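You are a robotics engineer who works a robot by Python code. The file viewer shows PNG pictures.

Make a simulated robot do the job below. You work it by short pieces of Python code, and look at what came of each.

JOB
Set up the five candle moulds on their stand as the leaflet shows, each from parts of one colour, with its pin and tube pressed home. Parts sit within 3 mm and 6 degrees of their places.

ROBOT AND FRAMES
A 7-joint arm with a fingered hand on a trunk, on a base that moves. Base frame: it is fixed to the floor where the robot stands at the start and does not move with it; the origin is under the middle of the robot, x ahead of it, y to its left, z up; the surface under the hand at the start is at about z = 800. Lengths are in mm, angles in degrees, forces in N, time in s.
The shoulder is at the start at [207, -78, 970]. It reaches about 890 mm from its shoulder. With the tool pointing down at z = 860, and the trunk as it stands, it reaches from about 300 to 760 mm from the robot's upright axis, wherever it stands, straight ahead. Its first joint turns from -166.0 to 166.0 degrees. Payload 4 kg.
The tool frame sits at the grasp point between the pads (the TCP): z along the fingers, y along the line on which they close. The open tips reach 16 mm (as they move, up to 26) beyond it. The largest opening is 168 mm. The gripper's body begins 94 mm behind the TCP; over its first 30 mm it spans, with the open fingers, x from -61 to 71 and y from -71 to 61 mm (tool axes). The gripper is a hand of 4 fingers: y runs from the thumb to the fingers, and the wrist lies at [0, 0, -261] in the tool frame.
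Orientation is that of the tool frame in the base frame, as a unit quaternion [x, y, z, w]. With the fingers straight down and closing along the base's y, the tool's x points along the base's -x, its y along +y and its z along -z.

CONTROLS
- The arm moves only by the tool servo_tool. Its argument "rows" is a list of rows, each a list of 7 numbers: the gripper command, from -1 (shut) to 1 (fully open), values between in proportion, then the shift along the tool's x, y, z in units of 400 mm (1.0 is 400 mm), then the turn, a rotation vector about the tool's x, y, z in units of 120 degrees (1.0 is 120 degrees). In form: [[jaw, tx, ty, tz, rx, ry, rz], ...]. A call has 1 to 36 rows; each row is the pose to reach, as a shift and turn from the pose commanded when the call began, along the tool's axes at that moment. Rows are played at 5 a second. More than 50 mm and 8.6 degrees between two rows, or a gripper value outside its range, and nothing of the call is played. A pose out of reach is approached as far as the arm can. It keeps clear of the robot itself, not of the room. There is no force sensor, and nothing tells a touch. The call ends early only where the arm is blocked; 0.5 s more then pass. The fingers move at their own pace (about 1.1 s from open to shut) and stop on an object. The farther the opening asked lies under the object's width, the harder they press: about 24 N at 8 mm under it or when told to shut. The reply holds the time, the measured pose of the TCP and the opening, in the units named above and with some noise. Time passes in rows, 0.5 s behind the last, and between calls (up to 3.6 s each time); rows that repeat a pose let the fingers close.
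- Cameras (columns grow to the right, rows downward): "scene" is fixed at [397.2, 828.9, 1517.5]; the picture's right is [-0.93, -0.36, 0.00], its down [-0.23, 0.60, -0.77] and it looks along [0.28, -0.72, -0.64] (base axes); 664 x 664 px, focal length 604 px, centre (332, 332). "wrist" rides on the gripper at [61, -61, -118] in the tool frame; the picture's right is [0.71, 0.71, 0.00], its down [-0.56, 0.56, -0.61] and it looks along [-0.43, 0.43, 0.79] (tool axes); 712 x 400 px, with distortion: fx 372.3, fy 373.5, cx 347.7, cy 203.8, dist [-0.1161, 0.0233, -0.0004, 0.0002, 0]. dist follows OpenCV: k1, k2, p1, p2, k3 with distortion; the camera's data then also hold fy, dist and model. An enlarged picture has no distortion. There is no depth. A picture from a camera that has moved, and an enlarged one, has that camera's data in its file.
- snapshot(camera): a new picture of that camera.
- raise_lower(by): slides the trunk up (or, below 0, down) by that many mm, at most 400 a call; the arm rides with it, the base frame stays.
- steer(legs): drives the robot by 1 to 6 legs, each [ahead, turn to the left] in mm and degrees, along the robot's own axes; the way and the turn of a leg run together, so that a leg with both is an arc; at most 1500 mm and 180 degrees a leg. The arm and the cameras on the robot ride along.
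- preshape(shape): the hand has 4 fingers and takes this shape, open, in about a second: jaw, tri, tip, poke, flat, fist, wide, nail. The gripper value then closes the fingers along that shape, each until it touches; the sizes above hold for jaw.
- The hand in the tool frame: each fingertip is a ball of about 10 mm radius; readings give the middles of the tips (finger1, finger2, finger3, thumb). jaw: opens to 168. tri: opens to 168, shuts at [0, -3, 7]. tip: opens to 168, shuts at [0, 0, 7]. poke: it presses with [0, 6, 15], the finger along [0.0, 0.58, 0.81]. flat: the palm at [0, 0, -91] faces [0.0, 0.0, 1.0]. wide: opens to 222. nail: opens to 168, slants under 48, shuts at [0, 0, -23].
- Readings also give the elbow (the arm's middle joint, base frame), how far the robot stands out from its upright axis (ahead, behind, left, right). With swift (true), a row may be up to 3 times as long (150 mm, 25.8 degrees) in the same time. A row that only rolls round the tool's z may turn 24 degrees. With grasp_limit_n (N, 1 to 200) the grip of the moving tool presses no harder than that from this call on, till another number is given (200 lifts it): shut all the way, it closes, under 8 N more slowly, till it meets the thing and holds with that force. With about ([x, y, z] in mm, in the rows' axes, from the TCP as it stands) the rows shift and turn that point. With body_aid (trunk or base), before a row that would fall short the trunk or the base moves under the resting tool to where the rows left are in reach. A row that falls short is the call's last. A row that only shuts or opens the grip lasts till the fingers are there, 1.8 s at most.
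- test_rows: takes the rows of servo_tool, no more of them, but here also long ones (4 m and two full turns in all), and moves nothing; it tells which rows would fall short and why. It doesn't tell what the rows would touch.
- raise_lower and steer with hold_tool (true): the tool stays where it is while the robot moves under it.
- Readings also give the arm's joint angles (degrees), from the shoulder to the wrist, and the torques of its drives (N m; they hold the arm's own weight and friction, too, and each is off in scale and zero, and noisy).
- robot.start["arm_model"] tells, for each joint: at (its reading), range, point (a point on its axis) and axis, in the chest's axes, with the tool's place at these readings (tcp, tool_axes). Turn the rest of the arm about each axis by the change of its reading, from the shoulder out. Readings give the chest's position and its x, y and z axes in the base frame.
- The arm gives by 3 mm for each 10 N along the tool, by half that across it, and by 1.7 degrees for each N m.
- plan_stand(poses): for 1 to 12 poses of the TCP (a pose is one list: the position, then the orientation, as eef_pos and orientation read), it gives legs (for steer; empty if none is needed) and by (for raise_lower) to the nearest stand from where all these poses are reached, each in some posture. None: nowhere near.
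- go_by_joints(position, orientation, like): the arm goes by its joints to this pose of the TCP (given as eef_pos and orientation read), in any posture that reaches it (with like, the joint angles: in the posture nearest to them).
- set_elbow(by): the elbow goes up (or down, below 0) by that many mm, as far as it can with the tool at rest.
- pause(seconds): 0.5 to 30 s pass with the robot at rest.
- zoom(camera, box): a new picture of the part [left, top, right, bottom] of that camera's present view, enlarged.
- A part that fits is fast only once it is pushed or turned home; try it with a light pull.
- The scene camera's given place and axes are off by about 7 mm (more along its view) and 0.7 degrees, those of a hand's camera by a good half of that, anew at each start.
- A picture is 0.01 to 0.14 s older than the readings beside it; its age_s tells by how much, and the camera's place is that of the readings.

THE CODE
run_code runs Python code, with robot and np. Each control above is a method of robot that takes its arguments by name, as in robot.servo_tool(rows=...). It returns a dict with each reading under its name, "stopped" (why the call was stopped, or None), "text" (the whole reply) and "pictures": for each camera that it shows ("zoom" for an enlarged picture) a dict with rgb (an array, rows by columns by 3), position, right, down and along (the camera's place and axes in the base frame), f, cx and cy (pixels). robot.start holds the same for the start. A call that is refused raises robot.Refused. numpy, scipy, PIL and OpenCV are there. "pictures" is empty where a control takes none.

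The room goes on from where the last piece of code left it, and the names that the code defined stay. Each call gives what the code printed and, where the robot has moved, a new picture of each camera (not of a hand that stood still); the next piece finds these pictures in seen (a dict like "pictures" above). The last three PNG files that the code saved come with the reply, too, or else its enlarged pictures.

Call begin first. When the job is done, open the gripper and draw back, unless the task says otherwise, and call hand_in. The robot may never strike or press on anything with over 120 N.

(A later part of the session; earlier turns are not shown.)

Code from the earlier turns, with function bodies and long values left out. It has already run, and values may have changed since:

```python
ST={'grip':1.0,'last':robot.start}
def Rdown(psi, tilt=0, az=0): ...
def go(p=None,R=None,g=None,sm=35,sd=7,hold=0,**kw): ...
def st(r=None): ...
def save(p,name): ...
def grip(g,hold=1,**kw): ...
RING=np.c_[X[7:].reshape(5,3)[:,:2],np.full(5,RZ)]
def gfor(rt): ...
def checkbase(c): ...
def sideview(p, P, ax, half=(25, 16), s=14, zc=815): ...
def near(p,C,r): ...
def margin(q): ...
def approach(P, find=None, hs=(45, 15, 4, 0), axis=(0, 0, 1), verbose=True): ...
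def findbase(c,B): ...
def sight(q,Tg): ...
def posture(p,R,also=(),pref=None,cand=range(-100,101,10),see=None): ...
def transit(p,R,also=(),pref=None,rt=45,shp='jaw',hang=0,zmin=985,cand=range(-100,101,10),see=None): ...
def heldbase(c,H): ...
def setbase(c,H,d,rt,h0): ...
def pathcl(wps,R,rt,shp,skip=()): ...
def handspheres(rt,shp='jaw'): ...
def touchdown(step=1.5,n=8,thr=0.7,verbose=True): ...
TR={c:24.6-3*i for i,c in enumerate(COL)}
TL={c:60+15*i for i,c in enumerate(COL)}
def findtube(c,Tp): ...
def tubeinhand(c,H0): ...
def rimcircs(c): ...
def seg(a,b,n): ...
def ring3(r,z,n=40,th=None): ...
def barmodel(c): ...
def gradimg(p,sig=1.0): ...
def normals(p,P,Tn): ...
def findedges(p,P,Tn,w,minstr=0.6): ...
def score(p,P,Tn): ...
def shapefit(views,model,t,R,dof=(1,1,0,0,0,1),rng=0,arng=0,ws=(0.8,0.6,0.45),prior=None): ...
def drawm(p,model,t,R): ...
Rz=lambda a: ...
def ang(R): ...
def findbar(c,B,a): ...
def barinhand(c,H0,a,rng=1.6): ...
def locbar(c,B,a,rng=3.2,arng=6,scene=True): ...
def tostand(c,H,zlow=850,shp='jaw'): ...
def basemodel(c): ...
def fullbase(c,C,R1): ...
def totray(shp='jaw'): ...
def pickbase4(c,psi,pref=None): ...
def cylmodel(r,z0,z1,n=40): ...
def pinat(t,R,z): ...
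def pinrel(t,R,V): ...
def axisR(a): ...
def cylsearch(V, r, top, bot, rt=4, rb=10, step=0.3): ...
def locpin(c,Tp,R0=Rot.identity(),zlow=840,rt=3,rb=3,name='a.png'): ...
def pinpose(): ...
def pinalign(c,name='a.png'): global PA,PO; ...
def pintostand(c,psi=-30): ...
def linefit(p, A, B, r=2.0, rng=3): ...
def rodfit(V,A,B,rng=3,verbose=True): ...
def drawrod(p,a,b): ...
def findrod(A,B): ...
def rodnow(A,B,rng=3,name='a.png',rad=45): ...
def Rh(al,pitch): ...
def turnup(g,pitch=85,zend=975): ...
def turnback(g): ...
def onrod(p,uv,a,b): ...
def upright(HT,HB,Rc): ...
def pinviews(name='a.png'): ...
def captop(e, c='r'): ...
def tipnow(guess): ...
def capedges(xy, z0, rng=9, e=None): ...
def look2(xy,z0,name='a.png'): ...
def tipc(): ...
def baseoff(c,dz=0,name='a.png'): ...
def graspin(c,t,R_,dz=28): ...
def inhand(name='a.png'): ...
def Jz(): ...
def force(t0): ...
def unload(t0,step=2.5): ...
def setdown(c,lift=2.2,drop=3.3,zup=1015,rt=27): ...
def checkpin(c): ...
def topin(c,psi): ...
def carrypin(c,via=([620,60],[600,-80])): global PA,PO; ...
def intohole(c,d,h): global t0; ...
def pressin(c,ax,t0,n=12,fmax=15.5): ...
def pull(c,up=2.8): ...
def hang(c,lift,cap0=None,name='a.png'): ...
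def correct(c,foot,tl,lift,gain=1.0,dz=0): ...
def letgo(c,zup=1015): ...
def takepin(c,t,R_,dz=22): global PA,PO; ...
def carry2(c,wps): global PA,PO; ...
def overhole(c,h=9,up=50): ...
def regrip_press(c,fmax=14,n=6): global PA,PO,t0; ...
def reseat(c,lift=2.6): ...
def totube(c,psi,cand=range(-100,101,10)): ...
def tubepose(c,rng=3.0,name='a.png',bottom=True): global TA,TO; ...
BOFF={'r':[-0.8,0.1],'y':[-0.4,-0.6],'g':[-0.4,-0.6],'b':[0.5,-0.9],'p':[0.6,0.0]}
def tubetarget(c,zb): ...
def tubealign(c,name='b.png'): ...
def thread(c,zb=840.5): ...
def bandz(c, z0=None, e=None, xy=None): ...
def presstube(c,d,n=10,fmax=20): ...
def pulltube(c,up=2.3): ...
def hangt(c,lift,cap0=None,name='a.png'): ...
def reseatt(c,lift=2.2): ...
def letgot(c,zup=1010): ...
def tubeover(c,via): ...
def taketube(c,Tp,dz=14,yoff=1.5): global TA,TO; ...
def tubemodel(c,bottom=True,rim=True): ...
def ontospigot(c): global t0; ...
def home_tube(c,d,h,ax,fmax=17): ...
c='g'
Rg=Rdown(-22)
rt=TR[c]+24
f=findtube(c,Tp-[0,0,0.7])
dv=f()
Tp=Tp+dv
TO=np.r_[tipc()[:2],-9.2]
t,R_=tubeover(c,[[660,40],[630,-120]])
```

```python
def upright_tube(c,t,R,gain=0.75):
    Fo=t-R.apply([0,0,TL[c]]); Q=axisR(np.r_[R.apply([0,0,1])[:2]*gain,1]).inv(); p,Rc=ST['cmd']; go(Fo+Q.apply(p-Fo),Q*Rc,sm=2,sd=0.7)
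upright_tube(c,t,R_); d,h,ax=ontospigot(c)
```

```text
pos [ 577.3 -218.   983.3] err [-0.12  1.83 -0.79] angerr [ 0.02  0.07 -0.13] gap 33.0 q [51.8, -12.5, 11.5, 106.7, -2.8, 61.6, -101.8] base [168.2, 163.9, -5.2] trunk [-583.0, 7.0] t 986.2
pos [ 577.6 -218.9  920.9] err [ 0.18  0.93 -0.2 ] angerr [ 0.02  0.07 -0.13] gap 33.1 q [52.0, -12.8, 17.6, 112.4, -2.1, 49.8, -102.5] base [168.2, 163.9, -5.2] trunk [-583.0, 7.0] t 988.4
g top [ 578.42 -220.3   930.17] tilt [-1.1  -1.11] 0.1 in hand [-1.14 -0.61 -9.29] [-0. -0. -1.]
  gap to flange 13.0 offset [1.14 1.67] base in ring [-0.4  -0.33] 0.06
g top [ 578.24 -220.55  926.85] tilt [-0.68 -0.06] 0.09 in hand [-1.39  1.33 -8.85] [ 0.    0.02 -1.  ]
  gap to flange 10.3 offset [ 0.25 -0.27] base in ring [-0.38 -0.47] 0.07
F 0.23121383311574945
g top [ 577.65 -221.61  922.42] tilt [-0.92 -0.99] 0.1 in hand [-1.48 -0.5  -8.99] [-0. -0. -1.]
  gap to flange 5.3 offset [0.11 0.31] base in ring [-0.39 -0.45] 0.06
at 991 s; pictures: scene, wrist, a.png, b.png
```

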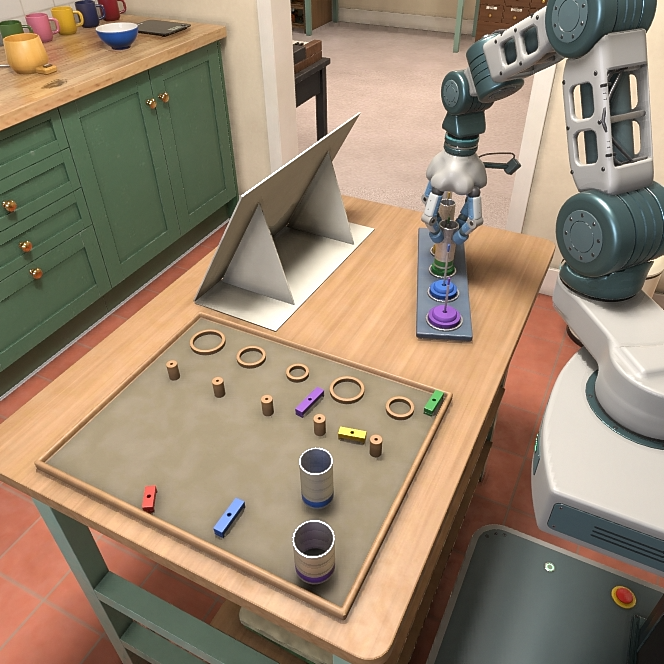

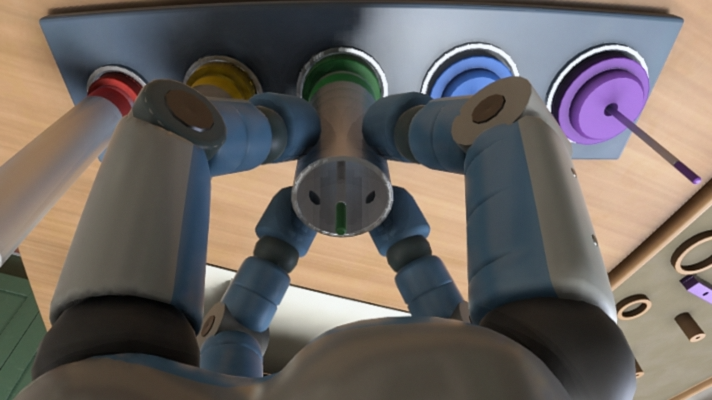

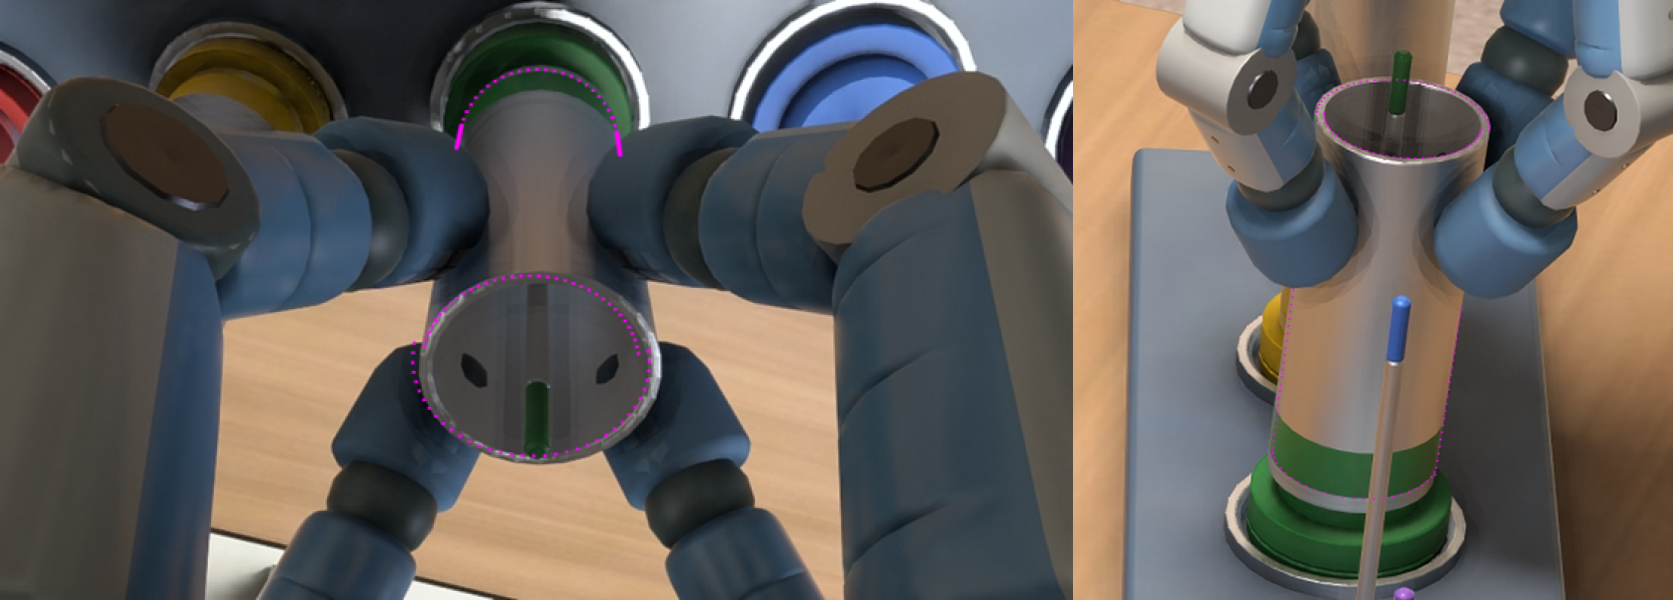

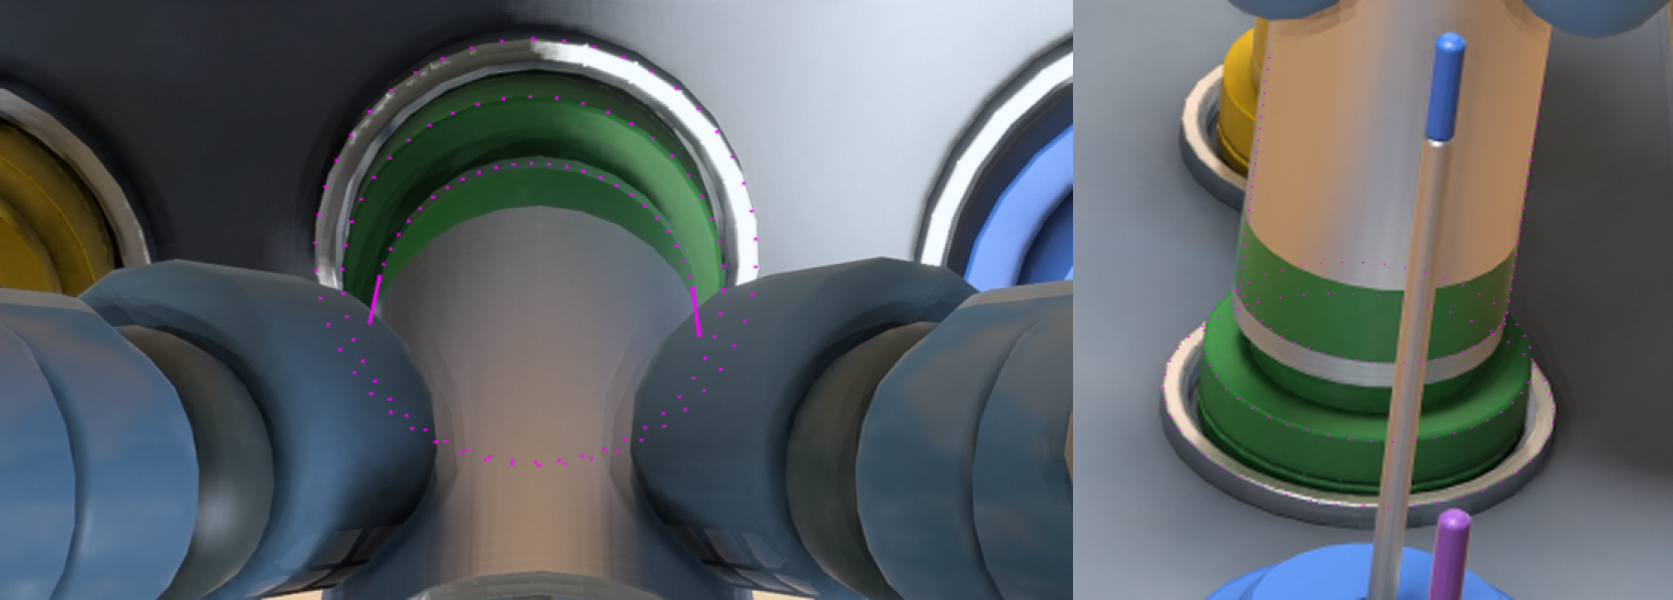

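```python
home_tube(c,d,h,np.array([-0.012,0,1]))
```

```text
F -0.5210116511328006 (np.float64(20.5), np.float64(8.8))
909.9 [ 577.03 -221.39  910.11] F -0.6 band (np.float64(18.65), np.float64(7.0))
907.9 [ 577.14 -221.77  907.34] F -0.8 band (np.float64(16.5), np.float64(4.7))
905.9 [ 577.59 -220.12  907.56] F 3.4 band (np.float64(15.8), np.float64(4.0))
903.9 [ 577.72 -219.98  907.18] F 7.1 band (np.float64(15.85), np.float64(4.1))
901.9 [ 578.01 -220.25  906.95] F 9.3 band (np.float64(15.8), np.float64(4.05))
899.9 [ 577.83 -220.73  906.17] F 13.1 band (np.float64(15.8), np.float64(4.05))
897.9 [ 577.7  -220.93  905.48] F 16.4 band (np.float64(15.85), np.float64(4.1))
895.9 [ 578.25 -220.55  905.36] F 18.3 band (np.float64(15.8), np.float64(4.05))
[[24.7, 0.0, 5.5], [-0.6, 25.6, 6.0], [-26.2, 0.3, 5.5], [0.2, -23.6, 6.2]]
  unload 904.2 [ 577.65 -220.49  906.25] 4.0
  unload 906.0 [ 577.58 -220.41  906.63] 2.3
  unload 907.0 [ 577.56 -220.39  906.71] 1.2
(np.float64(16.0), np.float64(4.3))
[ 577.6  -220.54  910.28] -1.6508469087911257 (np.float64(18.95), np.float64(7.35))
at 1001 s; pictures: scene, wrist, a.png
```

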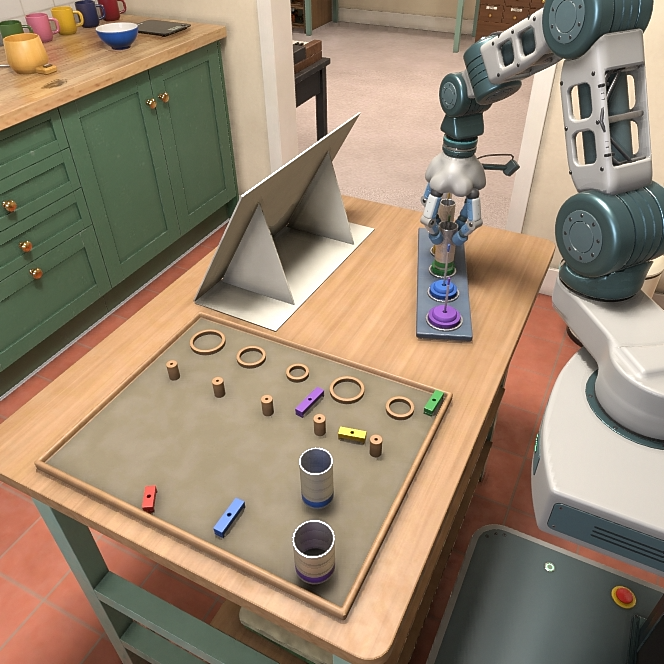

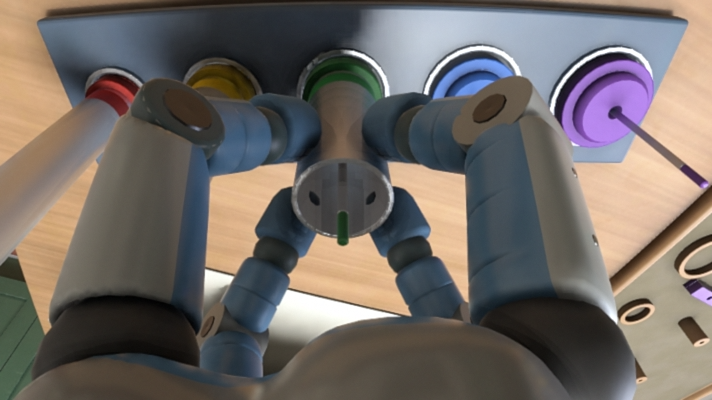

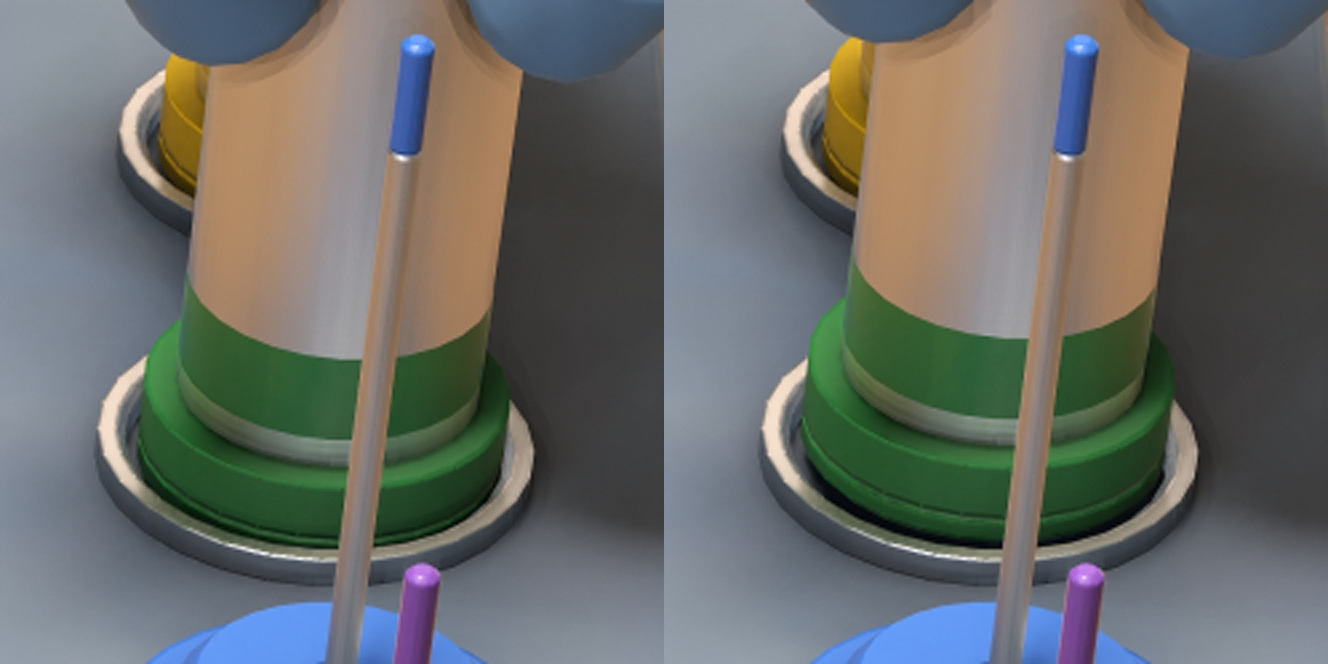

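```python
go(ST['cmd'][0]-[0,0,0.8],hold=1); foot,tl=reseatt(c,2.2)
import shutil; shutil.copy('a.png','b.png')
if np.linalg.norm(foot)<1.6 and np.degrees(np.linalg.norm(tl))<1: letgot(c)
```

```text
flange [-0.32 -0.58] cap [-0.56 -0.56] tilt deg [-0.13  0.01] foot [-0.29 -0.58]
flange [0.27 0.08] cap [-0.05  0.41] tilt deg [-0.17  0.19] foot [0.3  0.04]
-0.4365997739065684
1.95442624644803
flange [-0.21  0.48] cap [-0.39  0.14] tilt deg [-0.1  -0.19] foot [-0.19  0.51]
[[42.1, -0.3, 6.3], [-0.2, 41.9, 6.2], [-42.5, -0.6, 6.6], [0.2, -42.1, 6.3]]
pos [ 578.2 -218.9 1010. ] err [-0.92  0.11  0.  ] angerr [-0.14 -0.08 -0.13] gap 67.0 q [50.6, -12.4, 9.6, 103.6, -0.1, 66.7, -103.0] base [168.2, 163.9, -5.2] trunk [-583.0, 7.0] t 1007.3
flange [-0.24  0.9 ] cap [-0.28  0.72] tilt deg [-0.02 -0.1 ] foot [-0.24  0.92]
(np.float64(16.25), np.float64(4.55))
at 1007 s; pictures: scene, wrist, b.png, a.png
```

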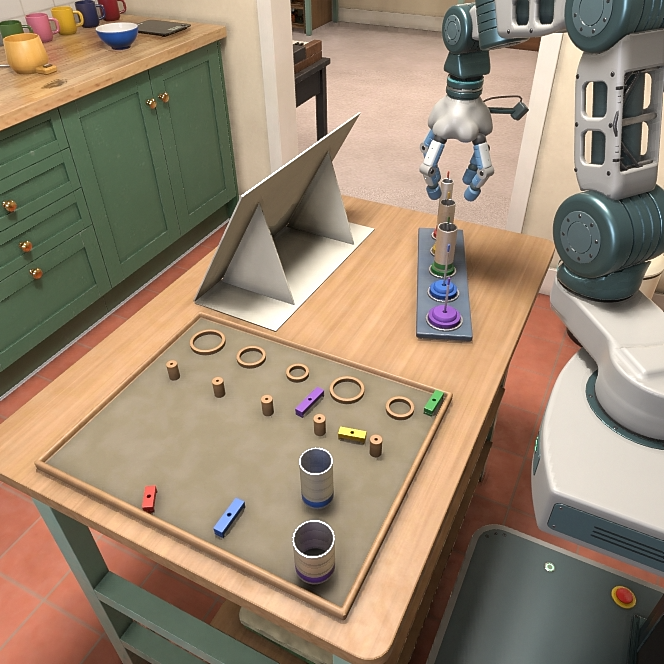

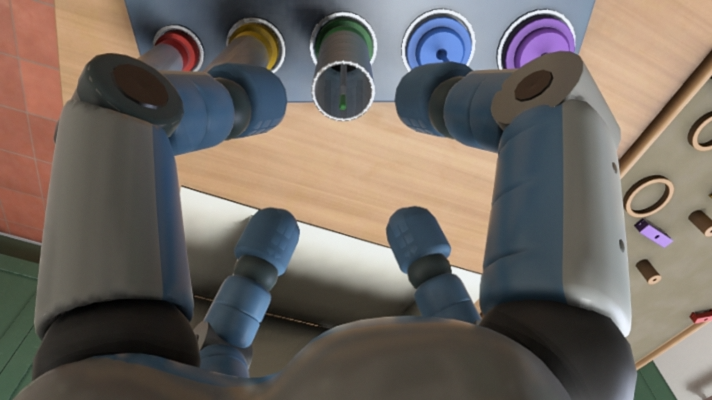

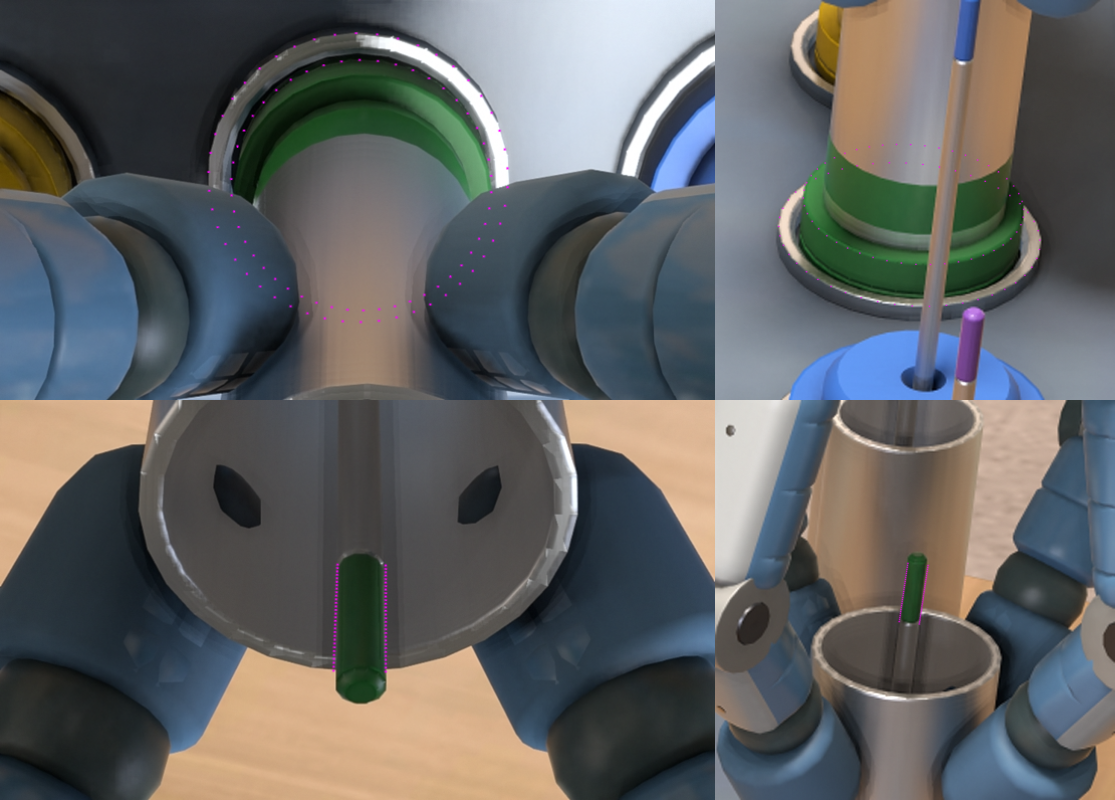

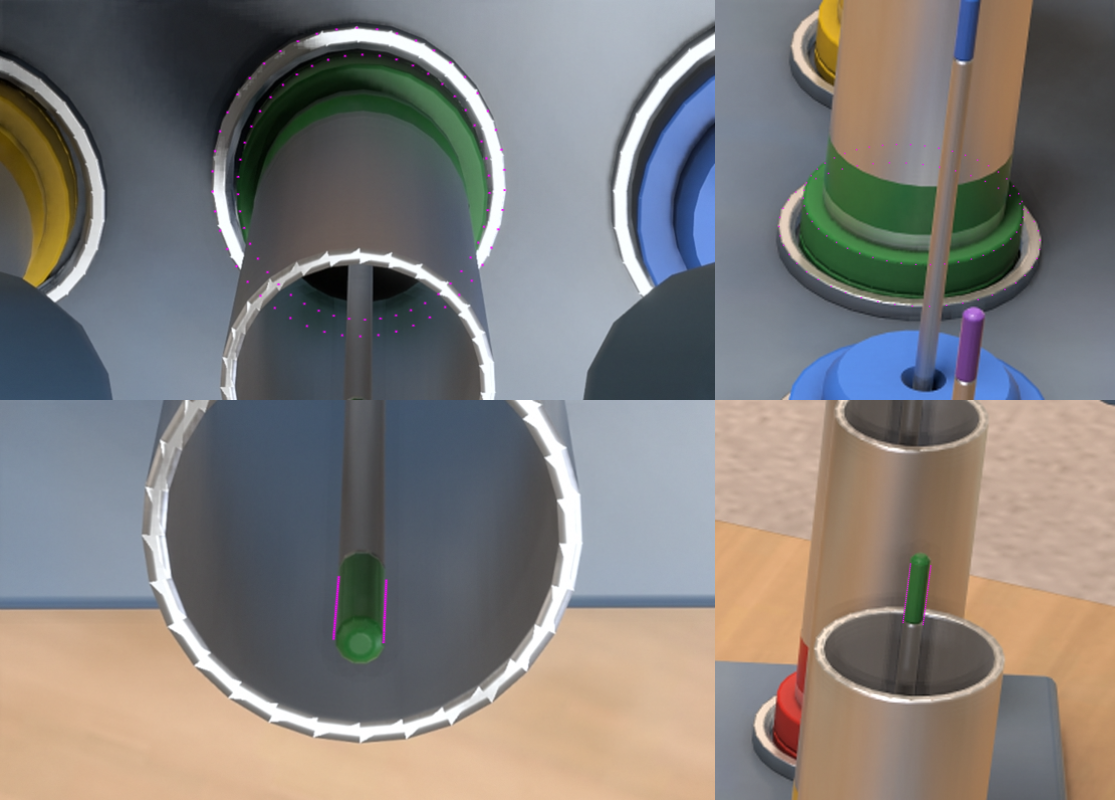

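```python
c='b'; Tp=totube(c,-30,[20,30,40])
```

```text
clear [(33.5, 'tube_p'), (50.3, 'hold_r'), (63.2, 'rim')]
posture [array([ 50., -62.,  -8., 118.,  -0.,  70., -43.])] 5 path [ 580.61 -217.48 1029.23    0.  ] [ 624.29   60.   1040.      0.12] (70.2, 'spin_y') None
posture [array([ 20., -74.,  10., 103.,  -0.,  67., -11.]), array([ 20., -74.,  24., 114.,  -0.,  42., -11.])] 8 path [ 600.02   60.78 1010.      0.  ] [ 636.16  365.2  1039.94    0.06] (111.3, 'tube_b') 116
pos [ 609.3  364.5 1010.1] err [-0.3 -0.7  0.1] angerr [-0.19  0.17  0.09] gap 72.4 q [15.2, -68.8, 7.6, 106.4, 0.0, 66.1, -11.5] base [168.2, 163.9, -5.2] trunk [-583.0, 7.0] t 1012.9
pos [610.4 364.6 913.1] err [ 0.8 -0.6 -0.4] angerr [-0.19  0.17  0.09] gap 72.4 q [19.7, -74.0, 19.1, 111.9, 0.0, 49.2, -10.8] base [168.2, 163.9, -5.2] trunk [-583.0, 7.0] t 1014.7
seen [-0.16 -0.06  0.  ]
at 1015 s; pictures: scene, wrist, a.png
```

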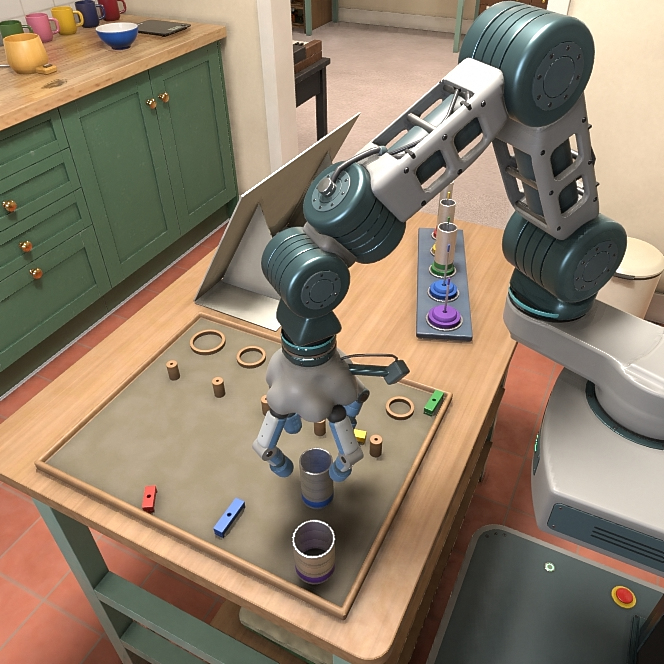

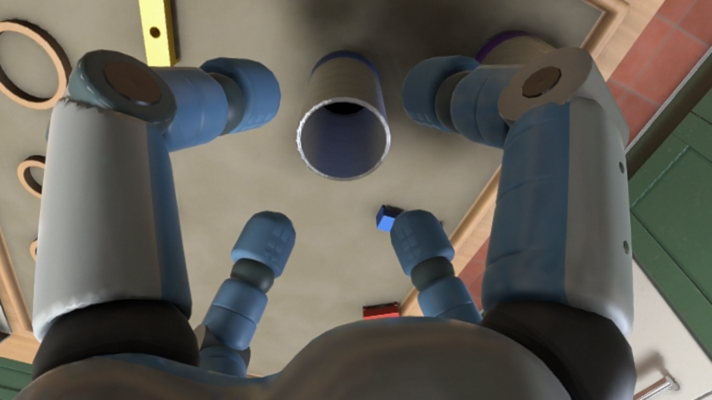

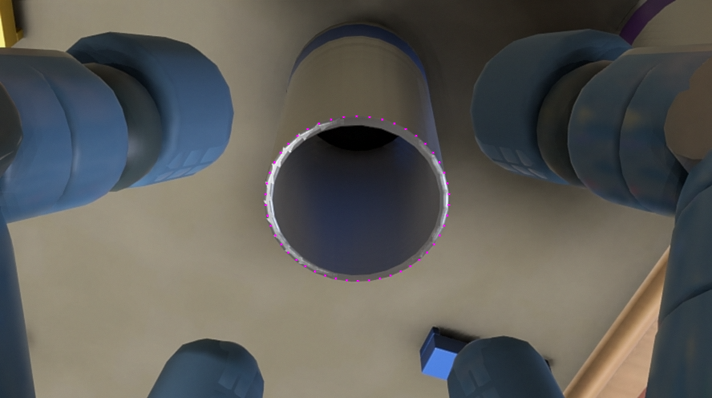

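```python
t,R_=taketube(c,Tp,dz=8,yoff=0.8); shutil.copy('a.png','b.png')
assert abs(ST['last']['finger_gap']-2*TR[c])<8
TO=np.r_[tipc()[:2],TO[2]]; TA=np.array([0,0,-1.])
t,R_=tubeover(c,[[630,130],[600,-50]])
```

```text
h 26 err [ 0.46  0.93 -1.23] seen [0. 0. 0.] tq [-11.95  -3.72   0.08   0.  ]
 h 10 err [-0.39 -0.76  1.  ] seen [0. 0. 0.] tq [-12.34  -3.58   0.04   0.05]
 h 0 err [-0.59 -1.07  0.13] seen [0. 0. 0.] tq [-12.06  -3.57   0.11  -0.02]
[[27.0, 0.2, 6.1], [0.1, 28.1, 6.3], [-29.9, -0.6, 5.1], [0.9, -28.1, 5.4]] [-1.45  0.    5.72]
[[27.0, 0.2, 6.1], [0.1, 28.1, 6.3], [-29.9, -0.6, 5.1], [0.2, -29.1, 5.2]]
pos [608.3 363.6 904.6] err [-0.52 -0.38  0.49] angerr [-0.19  0.17  0.09] gap 42.8 q [19.5, -73.7, 19.6, 113.2, 0.0, 47.4, -10.9] base [168.2, 163.9, -5.2] trunk [-583.0, 7.0] t 1021.6
b top [610.13 362.3  913.35] tilt [0.75 0.21] 0.08 in hand [-1.66 -0.24 -8.41] [-0.01  0.01 -1.  ]
[ 558.73 -143.51  999.89] [(21.6, 'stube_g'), (38.2, 'spin_g'), (41.6, 'spin_p')]
pos [ 630.8  132.4 1001.9] err [ 0.8  2.4 -0.1] angerr [-0.19  0.17  0.09] gap 43.9 q [41.1, -63.1, -0.7, 117.8, 0.1, 63.0, -43.2] base [168.2, 163.9, -5.2] trunk [-583.0, 7.0] t 1026.9
pos [ 601.6  -50.3 1001.5] err [ 1.6 -0.3 -0.5] angerr [-0.08  0.14  0.09] gap 43.5 q [61.7, -55.6, 2.0, 115.0, 0.0, 63.1, -71.1] base [168.2, 163.9, -5.2] trunk [-583.0, 7.0] t 1029.2
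pos [ 558.7 -144.4 1002.2] err [-0.03 -0.89  0.2 ] angerr [-0.08  0.14  0.09] gap 43.5 q [70.6, -49.0, 3.9, 112.7, 0.0, 63.5, -86.7] base [168.3, 163.9, -5.2] trunk [-583.0, 7.0] t 1030.7
[[26.8, -0.2, 5.8], [0.1, 28.1, 6.3], [-29.9, -0.6, 5.1], [-0.1, -28.8, 4.8]]
b top [ 560.16 -143.5  1008.13] tilt [ 0.69 -1.65] 0.11 in hand [-2.13  0.31 -7.99] [-0.02 -0.02 -1.  ]
bottom [-0.49  3.33  8.86]
at 1032 s; pictures: scene, wrist, b.png, a.png
```

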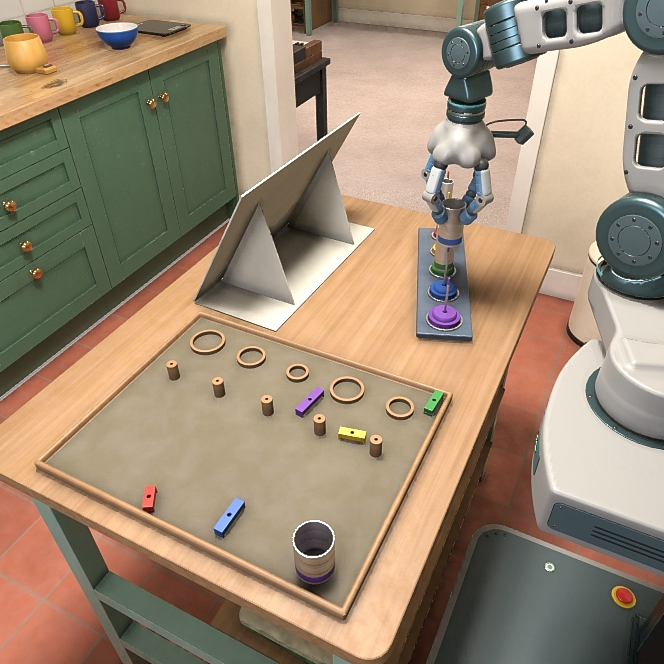

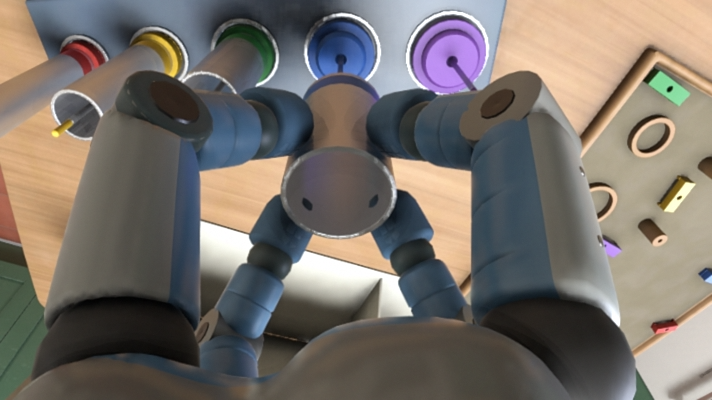

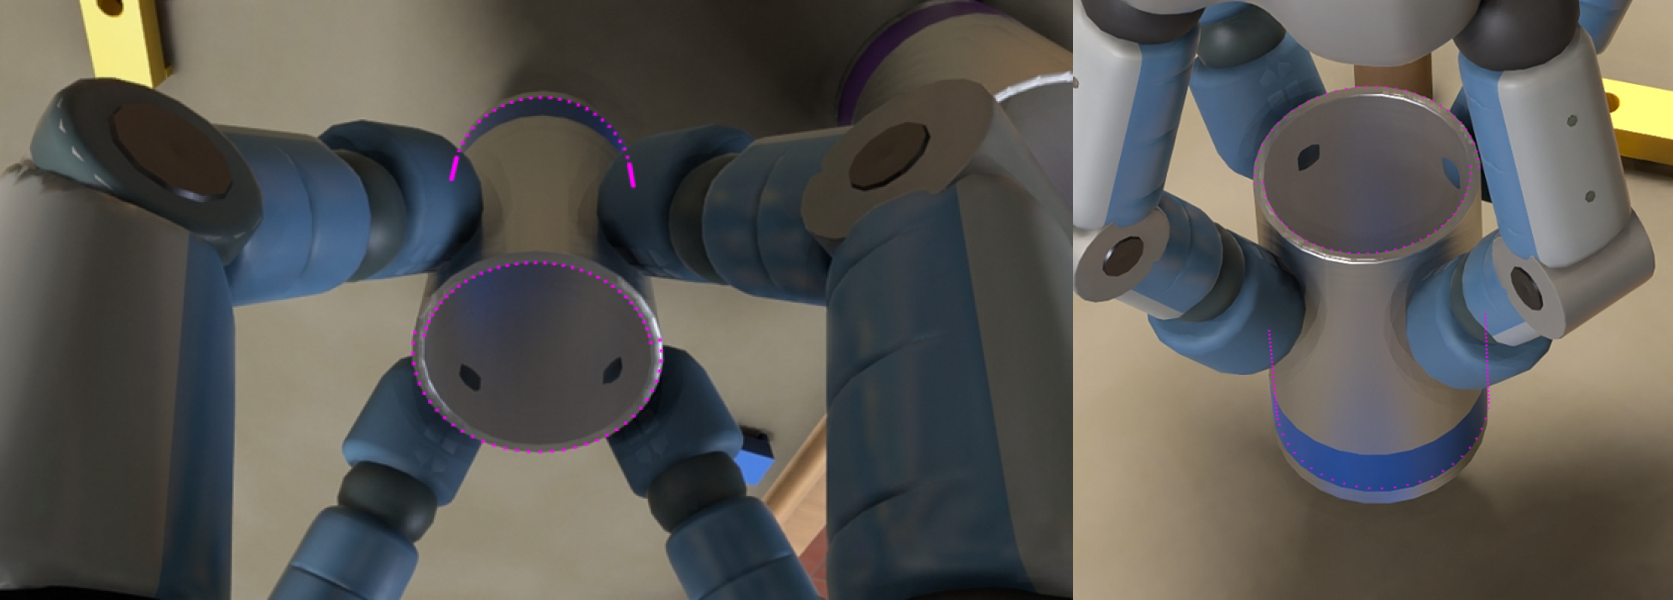

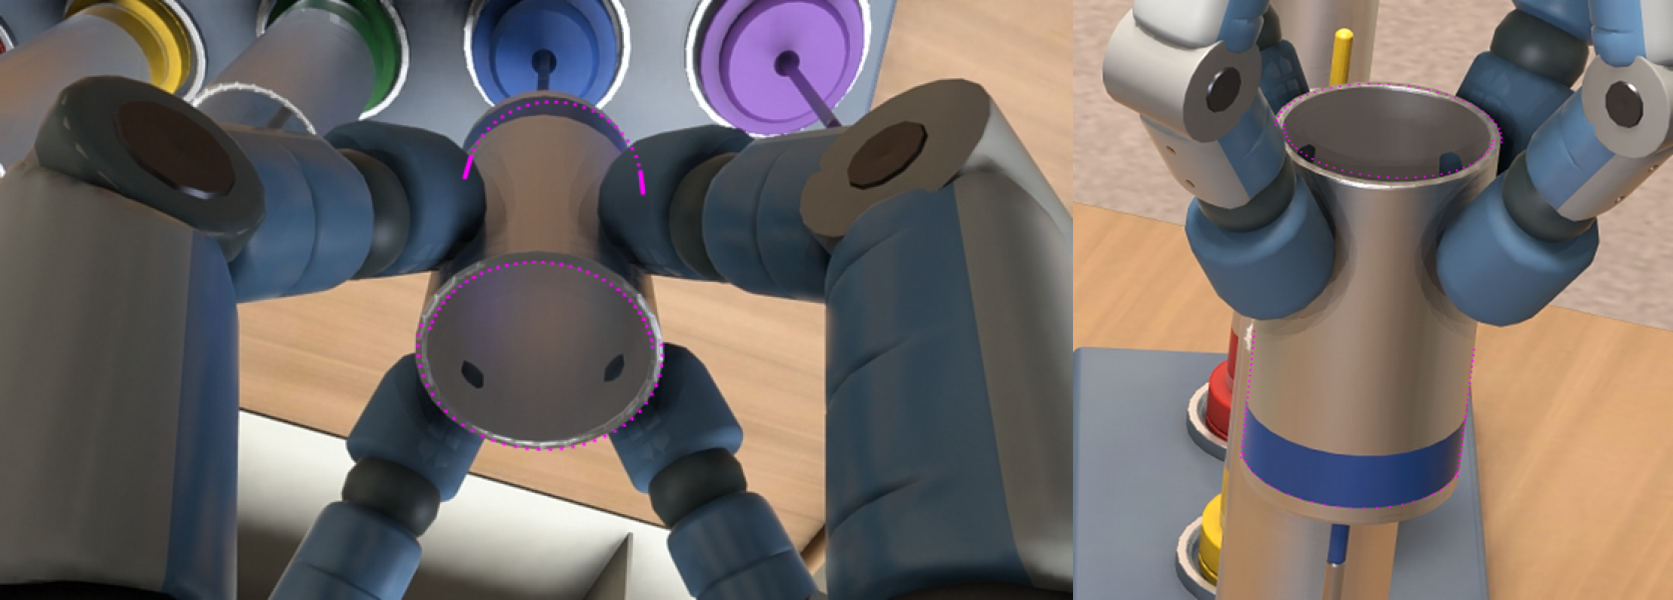

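```python
def tubemodel(c,bottom=True,rim=True):
    r=TR[c]; L=TL[c]
    def m(p,t,R):
        v=R.inv().apply(p['position']-t); d=np.hypot(v[0],v[1]); a=np.arctan2(v[1],v[0]); b=np.arccos(min(r/d,1)); wr=d<200
        arc=lambda th,z,rr:np.c_[rr*np.cos(th),rr*np.sin(th),np.full(len(th),z),-np.sin(th),np.cos(th),0*th]
        M=[] if wr else [cylmodel(r,-min(45,L-18),-L+4,24)(p,t,R)]
        w=np.radians({'b':50,'p':38}.get(c,55)) if wr else b*0.9
        M+=[arc(a+np.linspace(-w,w,30),-L+4,r),arc(a+np.linspace(-w,w,30)*(0.88 if wr else 1),-L+15.9,r)]
        if rim:
            M.append(arc(a+np.linspace(b,2*np.pi-b,36),-0.3,r)); M.append(arc(a+np.linspace(-b,b,36),-0.1,r-1.6))
        return np.concatenate(M)
    return m
TO=np.r_[tipc()[:2],TO[2]]; TA=np.array([0,0,-1.]); t,R_=tubepose(c,3); print(t-R_.apply([0,0,TL[c]])-np.r_[RING[1][:2]+BOFF[c],924.3])
```

```text
b top [ 560.34 -143.82 1007.51] tilt [ 1.41 -0.07] 0.11 in hand [-2.45  0.13 -7.37] [-0.02  0.01 -1.  ]
[-1.25  0.94  8.23]
at 1032 s; pictures: a.png
```

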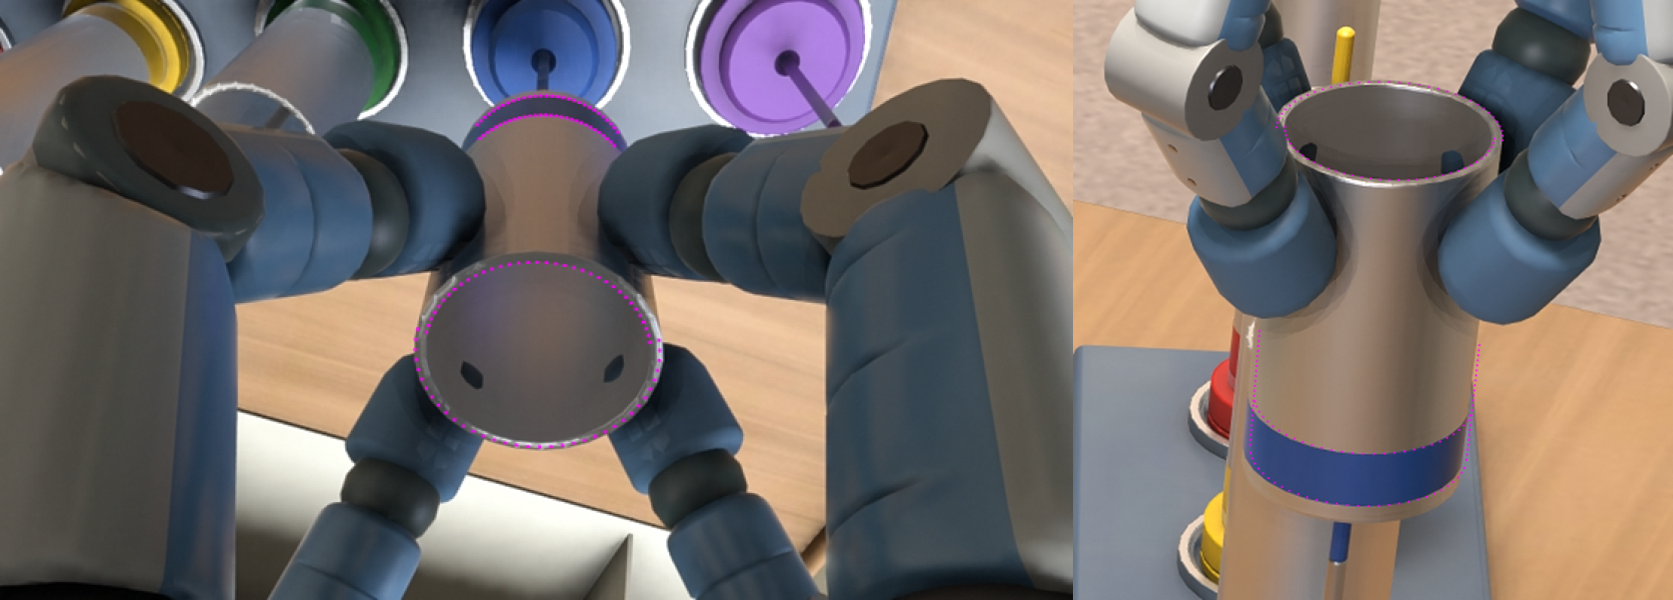

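```python
upright_tube(c,t,R_,0.5); d,h,ax=ontospigot(c)
```

```text
pos [ 558.7 -143.6  953.9] err [ 0.27  0.16 -0.98] angerr [-0.15  0.04  0.09] gap 43.4 q [71.0, -49.4, 7.7, 118.1, -0.5, 53.5, -86.3] base [168.3, 163.9, -5.2] trunk [-583.0, 7.0] t 1035.3
pos [ 559.1 -142.4  907.9] err [ 0.67  1.36 -0.2 ] angerr [-0.15  0.04  0.09] gap 43.0 q [70.8, -49.3, 13.4, 121.5, -0.4, 44.4, -86.4] base [168.2, 163.9, -5.2] trunk [-583.0, 7.0] t 1037.2
b top [ 560.83 -145.05  915.27] tilt [ 0.32 -0.72] 0.07 in hand [-2.68 -1.62 -6.9 ] [-0.02 -0.   -1.  ]
  gap to flange 12.8 offset [0.51 0.46] base in ring [ 0.45 -0.58] 0.1
b top [ 559.68 -144.97  913.01] tilt [ 0.45 -0.72] 0.08 in hand [-2.68 -0.47 -7.34] [-0.02 -0.   -1.  ]
  gap to flange 10.6 offset [-0.71  0.78] base in ring [ 0.44 -0.59] 0.06
F -0.7162553943728199
b top [ 561.05 -145.31  908.65] tilt [ 0.22 -0.5 ] 0.07 in hand [-2.36 -0.51 -7.55] [-0.02 -0.   -1.  ]
  gap to flange 6.3 offset [ 0.98 -0.01] base in ring [ 0.41 -0.56] 0.07
at 1039 s; pictures: scene, wrist, a.png, b.png
```

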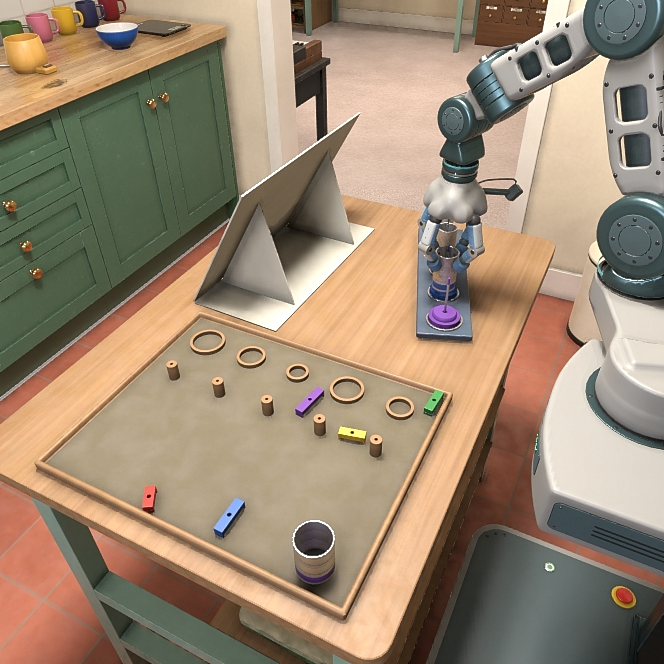

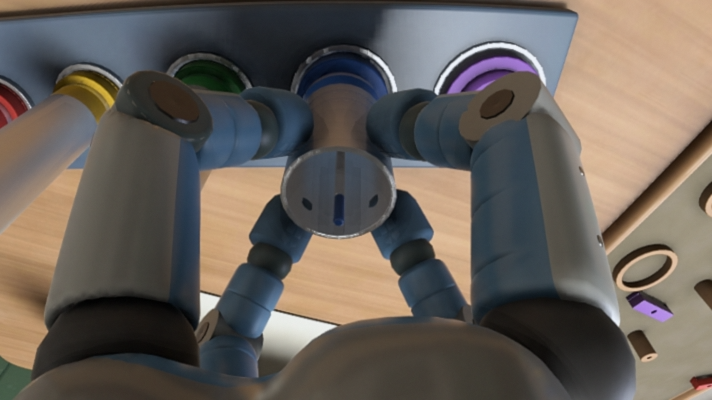

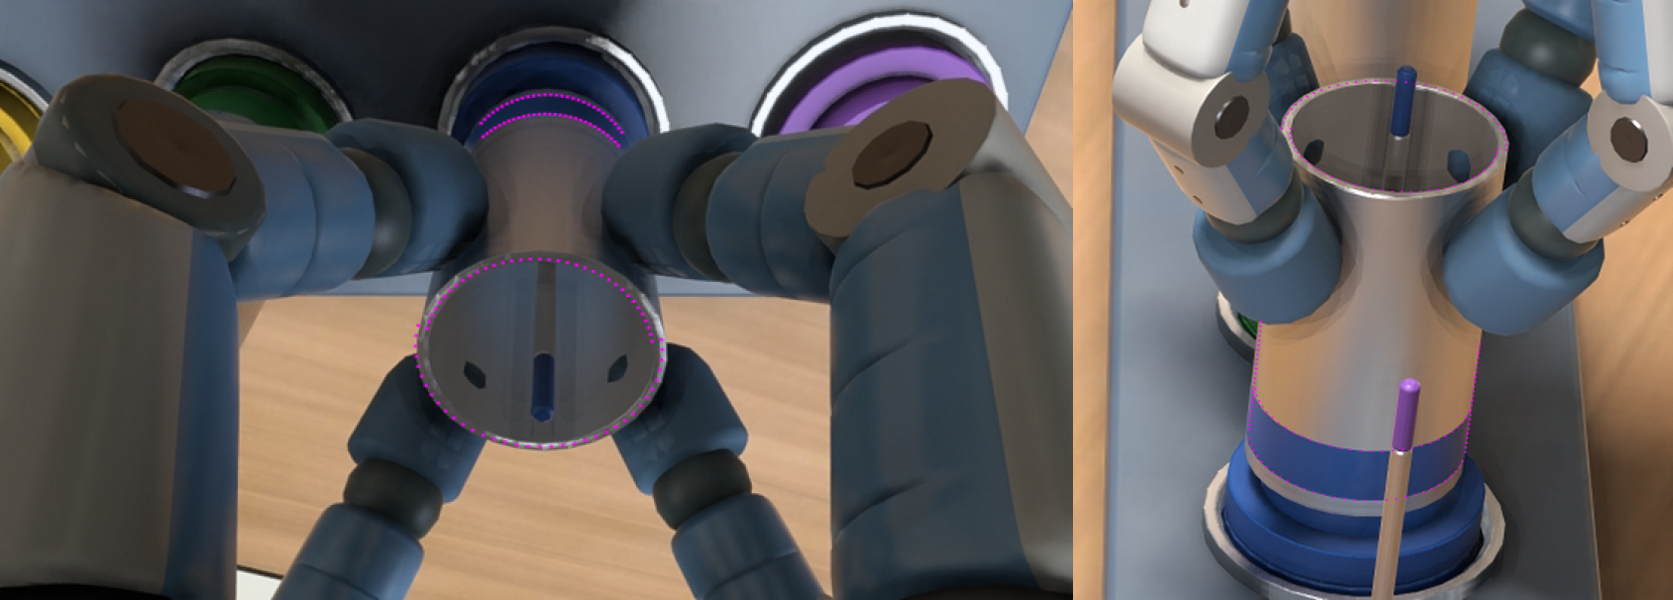

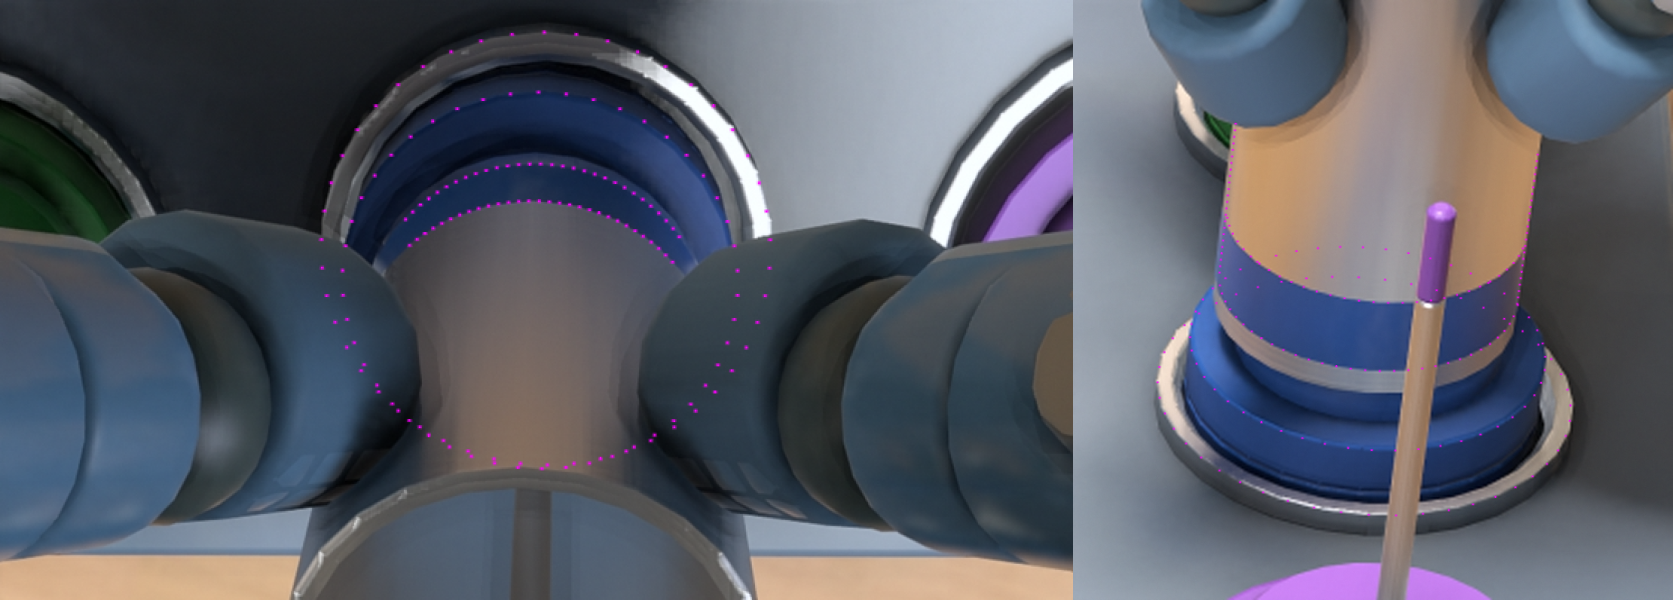

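```python
home_tube(c,d*1.3,h,ax*[0.6,0.6,1])
```

```text
F -0.48587953772944337 (np.float64(20.25), np.float64(8.5))
896.7 [ 558.98 -143.49  897.26] F -0.9 band (np.float64(18.2), np.float64(6.45))
894.7 [ 558.56 -142.9   894.54] F -1.0 band (np.float64(15.35), np.float64(3.7))
892.7 [ 558.67 -143.99  893.72] F 3.2 band (np.float64(15.85), np.float64(4.25))
890.7 [ 558.73 -143.97  894.01] F 6.6 band (np.float64(15.75), np.float64(4.15))
888.7 [ 558.62 -144.06  893.02] F 10.5 band (np.float64(15.75), np.float64(4.1))
886.7 [ 558.76 -143.94  892.37] F 12.0 band (np.float64(15.8), np.float64(4.1))
884.7 [ 558.77 -143.87  892.37] F 15.3 band (np.float64(15.8), np.float64(4.1))
882.7 [ 559.01 -143.85  892.15] F 18.6 band (np.float64(15.6), np.float64(4.0))
[[26.8, 0.0, 5.0], [0.1, 28.1, 6.3], [-29.9, -0.6, 5.1], [-0.1, -28.8, 4.8]]
  unload 891.0 [ 558.24 -143.93  893.51] 3.6
  unload 892.6 [ 558.43 -143.87  893.81] 0.6
(np.float64(15.75), np.float64(4.15))
[ 558.28 -143.41  896.04] -1.06900569260566 (np.float64(17.7), np.float64(6.15))
at 1049 s; pictures: scene, wrist, a.png
```

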